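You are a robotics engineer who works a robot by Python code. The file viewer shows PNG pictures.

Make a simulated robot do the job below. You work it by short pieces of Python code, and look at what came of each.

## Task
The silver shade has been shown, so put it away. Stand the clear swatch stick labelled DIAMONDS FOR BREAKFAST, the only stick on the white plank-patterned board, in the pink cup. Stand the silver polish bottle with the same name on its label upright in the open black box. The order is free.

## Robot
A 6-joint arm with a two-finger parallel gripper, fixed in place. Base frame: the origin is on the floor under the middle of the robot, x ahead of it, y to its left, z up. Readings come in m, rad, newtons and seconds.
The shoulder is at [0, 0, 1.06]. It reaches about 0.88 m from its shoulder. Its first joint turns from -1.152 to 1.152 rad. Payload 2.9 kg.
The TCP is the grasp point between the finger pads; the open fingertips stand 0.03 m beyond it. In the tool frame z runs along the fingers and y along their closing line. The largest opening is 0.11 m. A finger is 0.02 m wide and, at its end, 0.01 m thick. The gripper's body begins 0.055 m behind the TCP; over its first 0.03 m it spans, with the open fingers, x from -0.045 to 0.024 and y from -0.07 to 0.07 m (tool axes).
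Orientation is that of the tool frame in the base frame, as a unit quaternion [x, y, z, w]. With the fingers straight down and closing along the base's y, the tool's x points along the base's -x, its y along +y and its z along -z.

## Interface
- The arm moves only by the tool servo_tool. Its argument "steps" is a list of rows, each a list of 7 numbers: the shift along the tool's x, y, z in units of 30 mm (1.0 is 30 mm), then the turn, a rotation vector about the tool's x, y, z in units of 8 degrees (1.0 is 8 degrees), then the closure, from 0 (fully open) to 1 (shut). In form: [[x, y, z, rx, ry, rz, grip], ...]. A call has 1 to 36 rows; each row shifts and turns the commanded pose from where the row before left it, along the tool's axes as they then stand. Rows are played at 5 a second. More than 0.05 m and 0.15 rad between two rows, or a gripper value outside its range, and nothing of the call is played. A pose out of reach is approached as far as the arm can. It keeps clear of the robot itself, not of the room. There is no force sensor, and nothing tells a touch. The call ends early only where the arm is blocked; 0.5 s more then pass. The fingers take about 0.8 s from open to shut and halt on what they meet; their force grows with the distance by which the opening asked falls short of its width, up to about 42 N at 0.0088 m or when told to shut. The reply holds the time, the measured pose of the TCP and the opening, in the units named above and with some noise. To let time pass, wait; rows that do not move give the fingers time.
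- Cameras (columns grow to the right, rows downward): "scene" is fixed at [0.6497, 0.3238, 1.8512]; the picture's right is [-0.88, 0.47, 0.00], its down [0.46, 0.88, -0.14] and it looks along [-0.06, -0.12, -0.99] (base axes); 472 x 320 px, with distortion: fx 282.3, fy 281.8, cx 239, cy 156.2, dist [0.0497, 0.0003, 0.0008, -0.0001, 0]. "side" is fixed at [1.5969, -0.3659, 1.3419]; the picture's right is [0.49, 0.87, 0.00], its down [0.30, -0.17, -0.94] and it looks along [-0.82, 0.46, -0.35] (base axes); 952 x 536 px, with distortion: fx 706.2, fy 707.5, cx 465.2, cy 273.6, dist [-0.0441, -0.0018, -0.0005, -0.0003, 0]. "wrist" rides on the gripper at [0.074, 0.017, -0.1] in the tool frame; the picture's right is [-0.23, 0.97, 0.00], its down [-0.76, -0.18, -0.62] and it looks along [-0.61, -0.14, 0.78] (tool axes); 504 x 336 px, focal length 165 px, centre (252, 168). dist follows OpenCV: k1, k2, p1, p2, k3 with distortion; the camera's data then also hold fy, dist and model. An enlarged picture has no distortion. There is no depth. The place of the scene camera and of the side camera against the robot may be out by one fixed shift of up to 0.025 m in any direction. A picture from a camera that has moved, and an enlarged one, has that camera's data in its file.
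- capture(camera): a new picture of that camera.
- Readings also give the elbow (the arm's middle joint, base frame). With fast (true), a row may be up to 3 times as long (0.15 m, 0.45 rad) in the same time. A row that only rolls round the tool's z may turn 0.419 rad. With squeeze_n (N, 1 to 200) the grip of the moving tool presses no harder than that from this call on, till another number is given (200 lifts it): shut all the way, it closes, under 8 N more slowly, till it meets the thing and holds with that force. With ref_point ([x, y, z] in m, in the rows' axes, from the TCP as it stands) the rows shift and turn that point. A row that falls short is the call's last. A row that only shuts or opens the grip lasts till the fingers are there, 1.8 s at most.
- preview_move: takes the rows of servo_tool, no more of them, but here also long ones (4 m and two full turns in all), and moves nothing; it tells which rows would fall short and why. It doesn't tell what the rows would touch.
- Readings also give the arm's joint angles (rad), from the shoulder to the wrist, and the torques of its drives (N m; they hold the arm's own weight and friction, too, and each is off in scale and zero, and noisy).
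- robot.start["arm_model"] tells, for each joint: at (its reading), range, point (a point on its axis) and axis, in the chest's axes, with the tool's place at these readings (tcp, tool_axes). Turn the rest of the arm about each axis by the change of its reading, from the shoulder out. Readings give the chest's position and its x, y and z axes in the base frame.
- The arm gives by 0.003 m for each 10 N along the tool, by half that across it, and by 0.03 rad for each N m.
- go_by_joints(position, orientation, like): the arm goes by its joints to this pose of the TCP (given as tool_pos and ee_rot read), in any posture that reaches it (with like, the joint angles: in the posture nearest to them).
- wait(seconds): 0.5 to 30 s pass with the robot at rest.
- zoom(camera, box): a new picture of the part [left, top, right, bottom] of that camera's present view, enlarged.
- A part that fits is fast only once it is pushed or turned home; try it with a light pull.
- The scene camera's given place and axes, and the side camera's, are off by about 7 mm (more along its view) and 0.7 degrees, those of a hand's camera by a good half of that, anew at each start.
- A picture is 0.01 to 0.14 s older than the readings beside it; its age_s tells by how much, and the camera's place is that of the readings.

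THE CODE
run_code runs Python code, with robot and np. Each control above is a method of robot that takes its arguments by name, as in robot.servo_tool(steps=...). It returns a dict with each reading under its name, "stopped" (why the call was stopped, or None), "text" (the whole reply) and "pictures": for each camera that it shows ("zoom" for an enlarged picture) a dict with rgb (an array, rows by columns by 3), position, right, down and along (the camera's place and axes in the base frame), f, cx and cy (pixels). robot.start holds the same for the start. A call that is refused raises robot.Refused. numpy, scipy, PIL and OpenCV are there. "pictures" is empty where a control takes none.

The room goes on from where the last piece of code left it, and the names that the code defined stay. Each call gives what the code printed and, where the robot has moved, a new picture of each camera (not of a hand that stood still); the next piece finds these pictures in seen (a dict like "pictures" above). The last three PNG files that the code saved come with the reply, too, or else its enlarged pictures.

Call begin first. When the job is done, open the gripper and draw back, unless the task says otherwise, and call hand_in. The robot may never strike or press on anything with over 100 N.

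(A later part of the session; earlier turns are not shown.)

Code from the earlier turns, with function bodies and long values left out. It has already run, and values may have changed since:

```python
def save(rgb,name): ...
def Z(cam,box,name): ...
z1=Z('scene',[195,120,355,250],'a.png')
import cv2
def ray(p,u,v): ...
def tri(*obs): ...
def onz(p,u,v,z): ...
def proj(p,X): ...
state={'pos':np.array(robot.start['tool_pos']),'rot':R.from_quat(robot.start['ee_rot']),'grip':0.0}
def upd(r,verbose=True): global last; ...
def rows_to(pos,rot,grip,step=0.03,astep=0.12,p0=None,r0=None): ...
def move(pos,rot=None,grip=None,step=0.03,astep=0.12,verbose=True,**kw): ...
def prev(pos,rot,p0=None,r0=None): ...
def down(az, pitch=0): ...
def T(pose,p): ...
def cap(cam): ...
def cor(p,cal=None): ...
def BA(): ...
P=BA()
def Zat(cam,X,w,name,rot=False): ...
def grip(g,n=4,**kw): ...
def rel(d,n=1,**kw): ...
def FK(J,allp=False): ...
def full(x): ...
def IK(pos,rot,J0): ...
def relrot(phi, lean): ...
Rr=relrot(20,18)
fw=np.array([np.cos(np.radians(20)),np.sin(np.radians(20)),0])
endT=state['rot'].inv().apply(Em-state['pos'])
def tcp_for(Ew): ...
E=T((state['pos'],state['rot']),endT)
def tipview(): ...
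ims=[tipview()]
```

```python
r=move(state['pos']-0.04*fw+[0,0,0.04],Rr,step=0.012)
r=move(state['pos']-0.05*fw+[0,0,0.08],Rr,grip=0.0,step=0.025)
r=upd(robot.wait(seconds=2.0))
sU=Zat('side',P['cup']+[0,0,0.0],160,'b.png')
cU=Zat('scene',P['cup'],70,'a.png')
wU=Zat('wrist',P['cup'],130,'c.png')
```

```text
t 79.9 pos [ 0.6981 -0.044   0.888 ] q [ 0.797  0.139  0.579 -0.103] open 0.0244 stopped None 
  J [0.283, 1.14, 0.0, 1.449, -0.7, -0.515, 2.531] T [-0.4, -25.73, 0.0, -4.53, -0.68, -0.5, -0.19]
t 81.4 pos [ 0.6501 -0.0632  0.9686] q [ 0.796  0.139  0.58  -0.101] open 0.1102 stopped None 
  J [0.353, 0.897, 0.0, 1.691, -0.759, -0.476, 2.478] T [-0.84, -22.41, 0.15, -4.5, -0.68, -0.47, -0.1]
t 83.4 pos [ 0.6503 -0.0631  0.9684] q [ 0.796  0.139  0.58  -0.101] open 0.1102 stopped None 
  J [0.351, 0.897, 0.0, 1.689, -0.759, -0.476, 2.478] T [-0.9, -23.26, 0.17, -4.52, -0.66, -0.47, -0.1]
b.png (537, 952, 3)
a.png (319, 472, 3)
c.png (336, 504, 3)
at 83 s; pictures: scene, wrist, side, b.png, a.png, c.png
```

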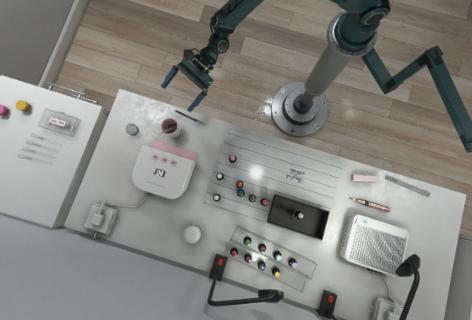

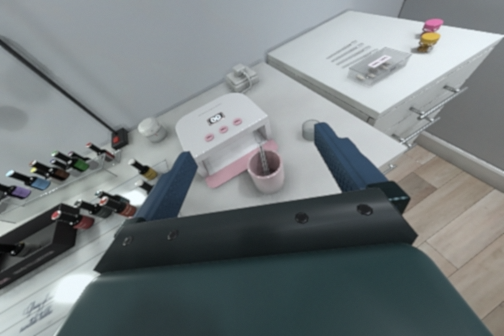

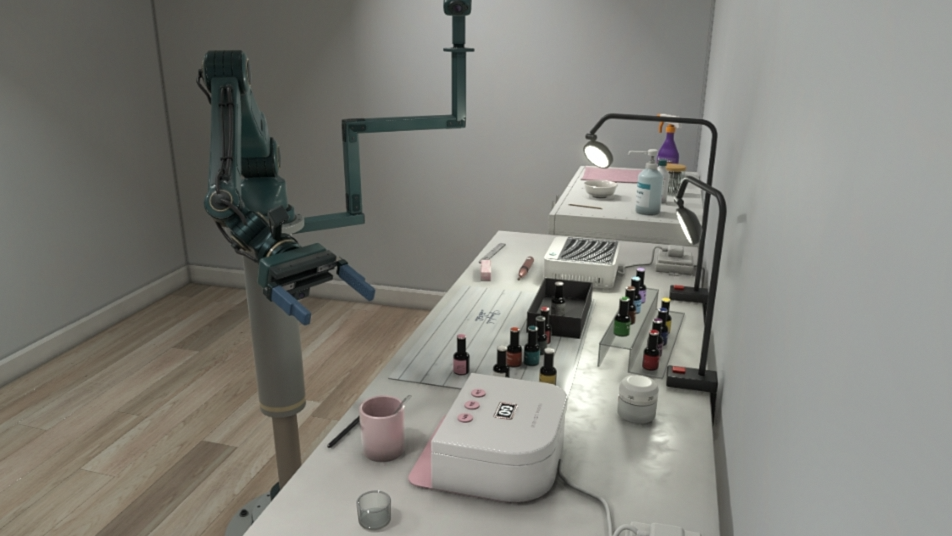

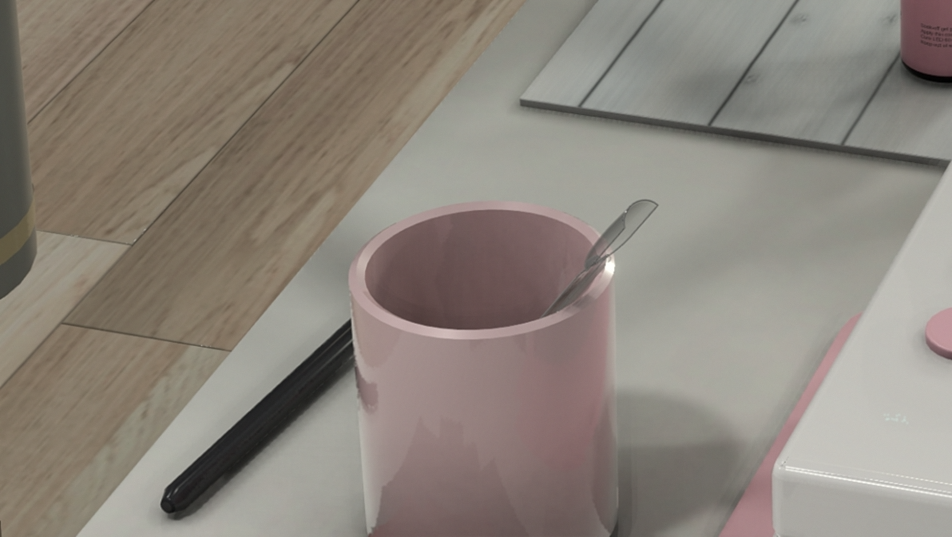

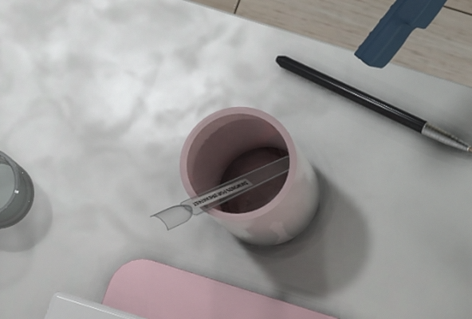

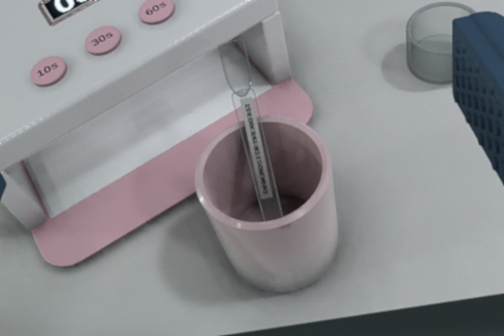

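```python
a=tri((cor(sU),595,262),(cor(cU),190,208),(cor(wU),243,93)); b=tri((cor(cU),250,183),(cor(wU),266,198)); d=a[0]-b[0]
print(a,b,'lean',np.degrees(np.arccos(d[2]/np.linalg.norm(d))))
r=upd(robot.wait(seconds=5))
sV=Zat('side',P['cup'],160,'x.png')
print('change at cup',np.abs(cv2.GaussianBlur(sV['rgb'].astype(float),(0,0),2)-cv2.GaussianBlur(sU['rgb'].astype(float),(0,0),2)).max())
n1=Z('scene',[195,120,355,250],'x.png'); n2=Z('side',[380,260,620,410],'b.png')
save(np.hstack([z1['rgb'],n1['rgb']]),'a.png')
now=cap('scene')['rgb']; st=robot.start['pictures']['scene']['rgb']
df=np.abs(now.astype(int)-st.astype(int)).max(2)
save(cv2.resize(np.clip(df*3,0,255).astype(np.uint8),None,fx=2,fy=2),'c.png')
```

```text
(array([ 0.7817, -0.0084,  0.8349]), [0.0017, 0.0016, 0.0029]) (array([ 0.7513, -0.0215,  0.7865]), [0.0014, 0.0014]) lean 34.4158959635483
t 88.4 pos [ 0.6503 -0.0631  0.9684] q [ 0.796  0.139  0.58  -0.101] open 0.1102 stopped None 
  J [0.351, 0.897, 0.0, 1.689, -0.759, -0.476, 2.478] T [-0.8, -23.61, 0.0, -4.35, -0.62, -0.49, -0.1]
x.png (537, 952, 3)
change at cup 1.400216976559662
x.png (319, 472, 3)
b.png (537, 952, 3)
at 88 s; pictures: scene, wrist, side, b.png, a.png, c.png
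```

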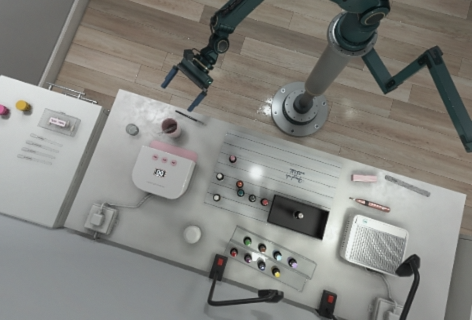

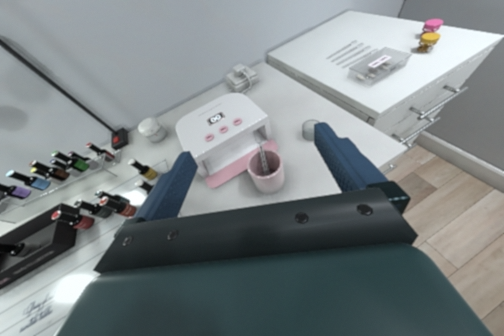

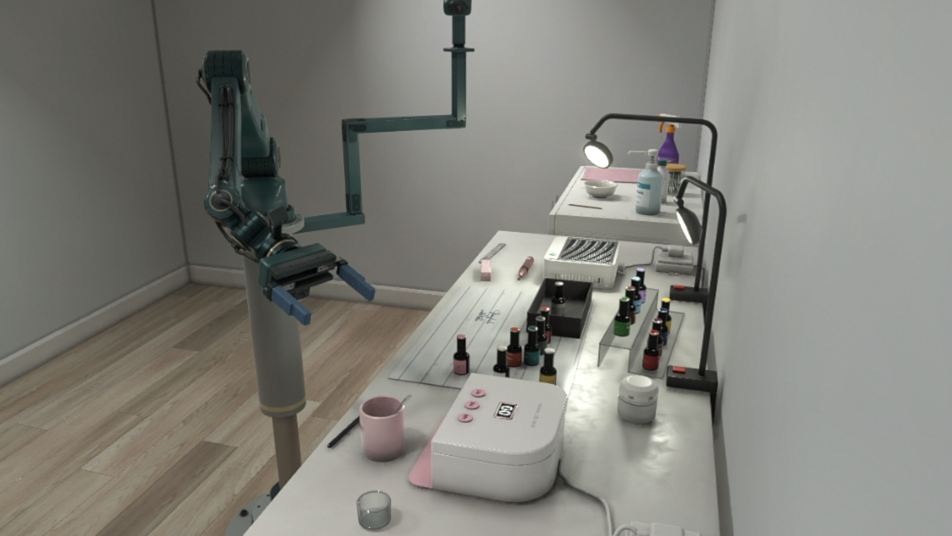

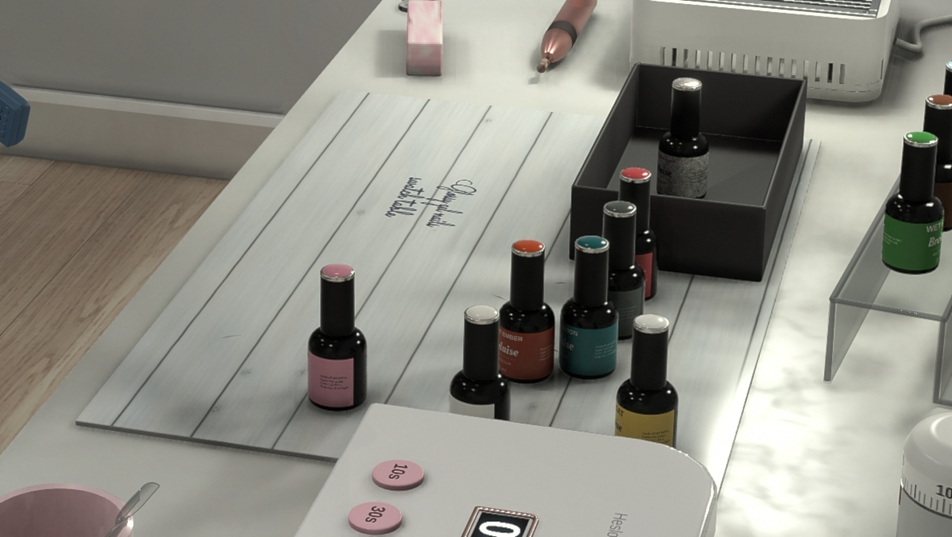

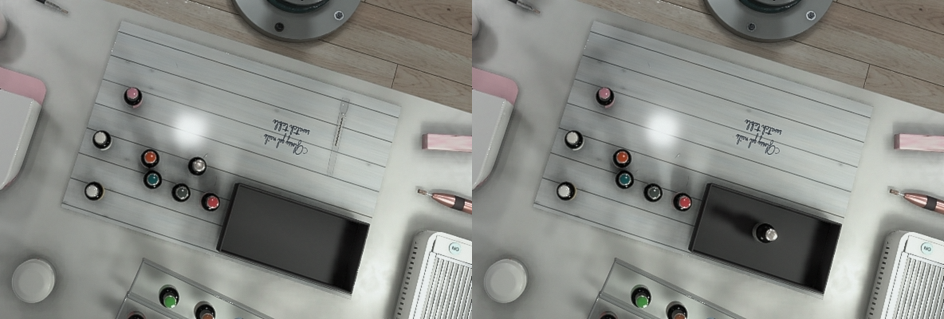

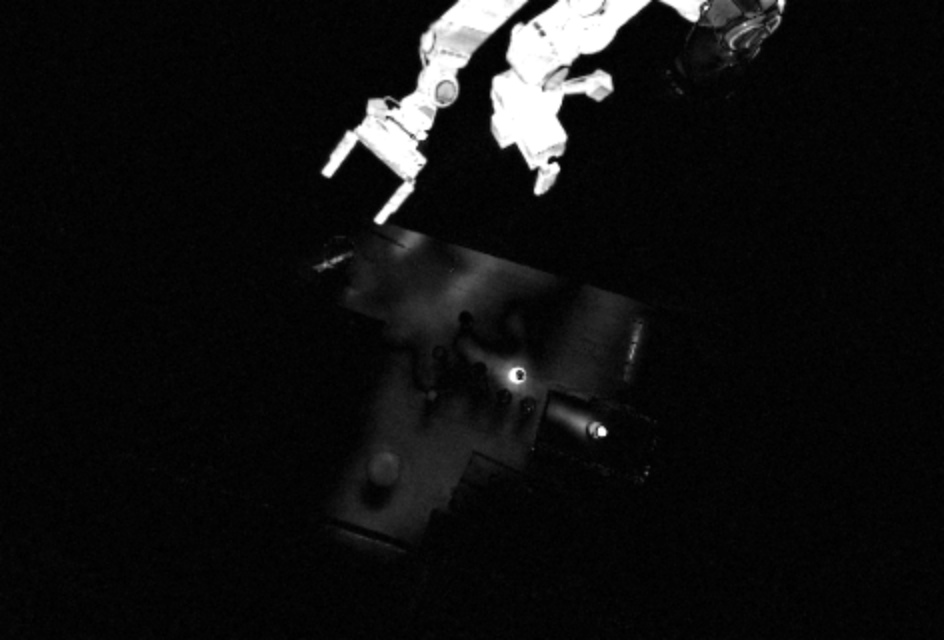

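Request:
hand_in()

```text
Handed in.
```

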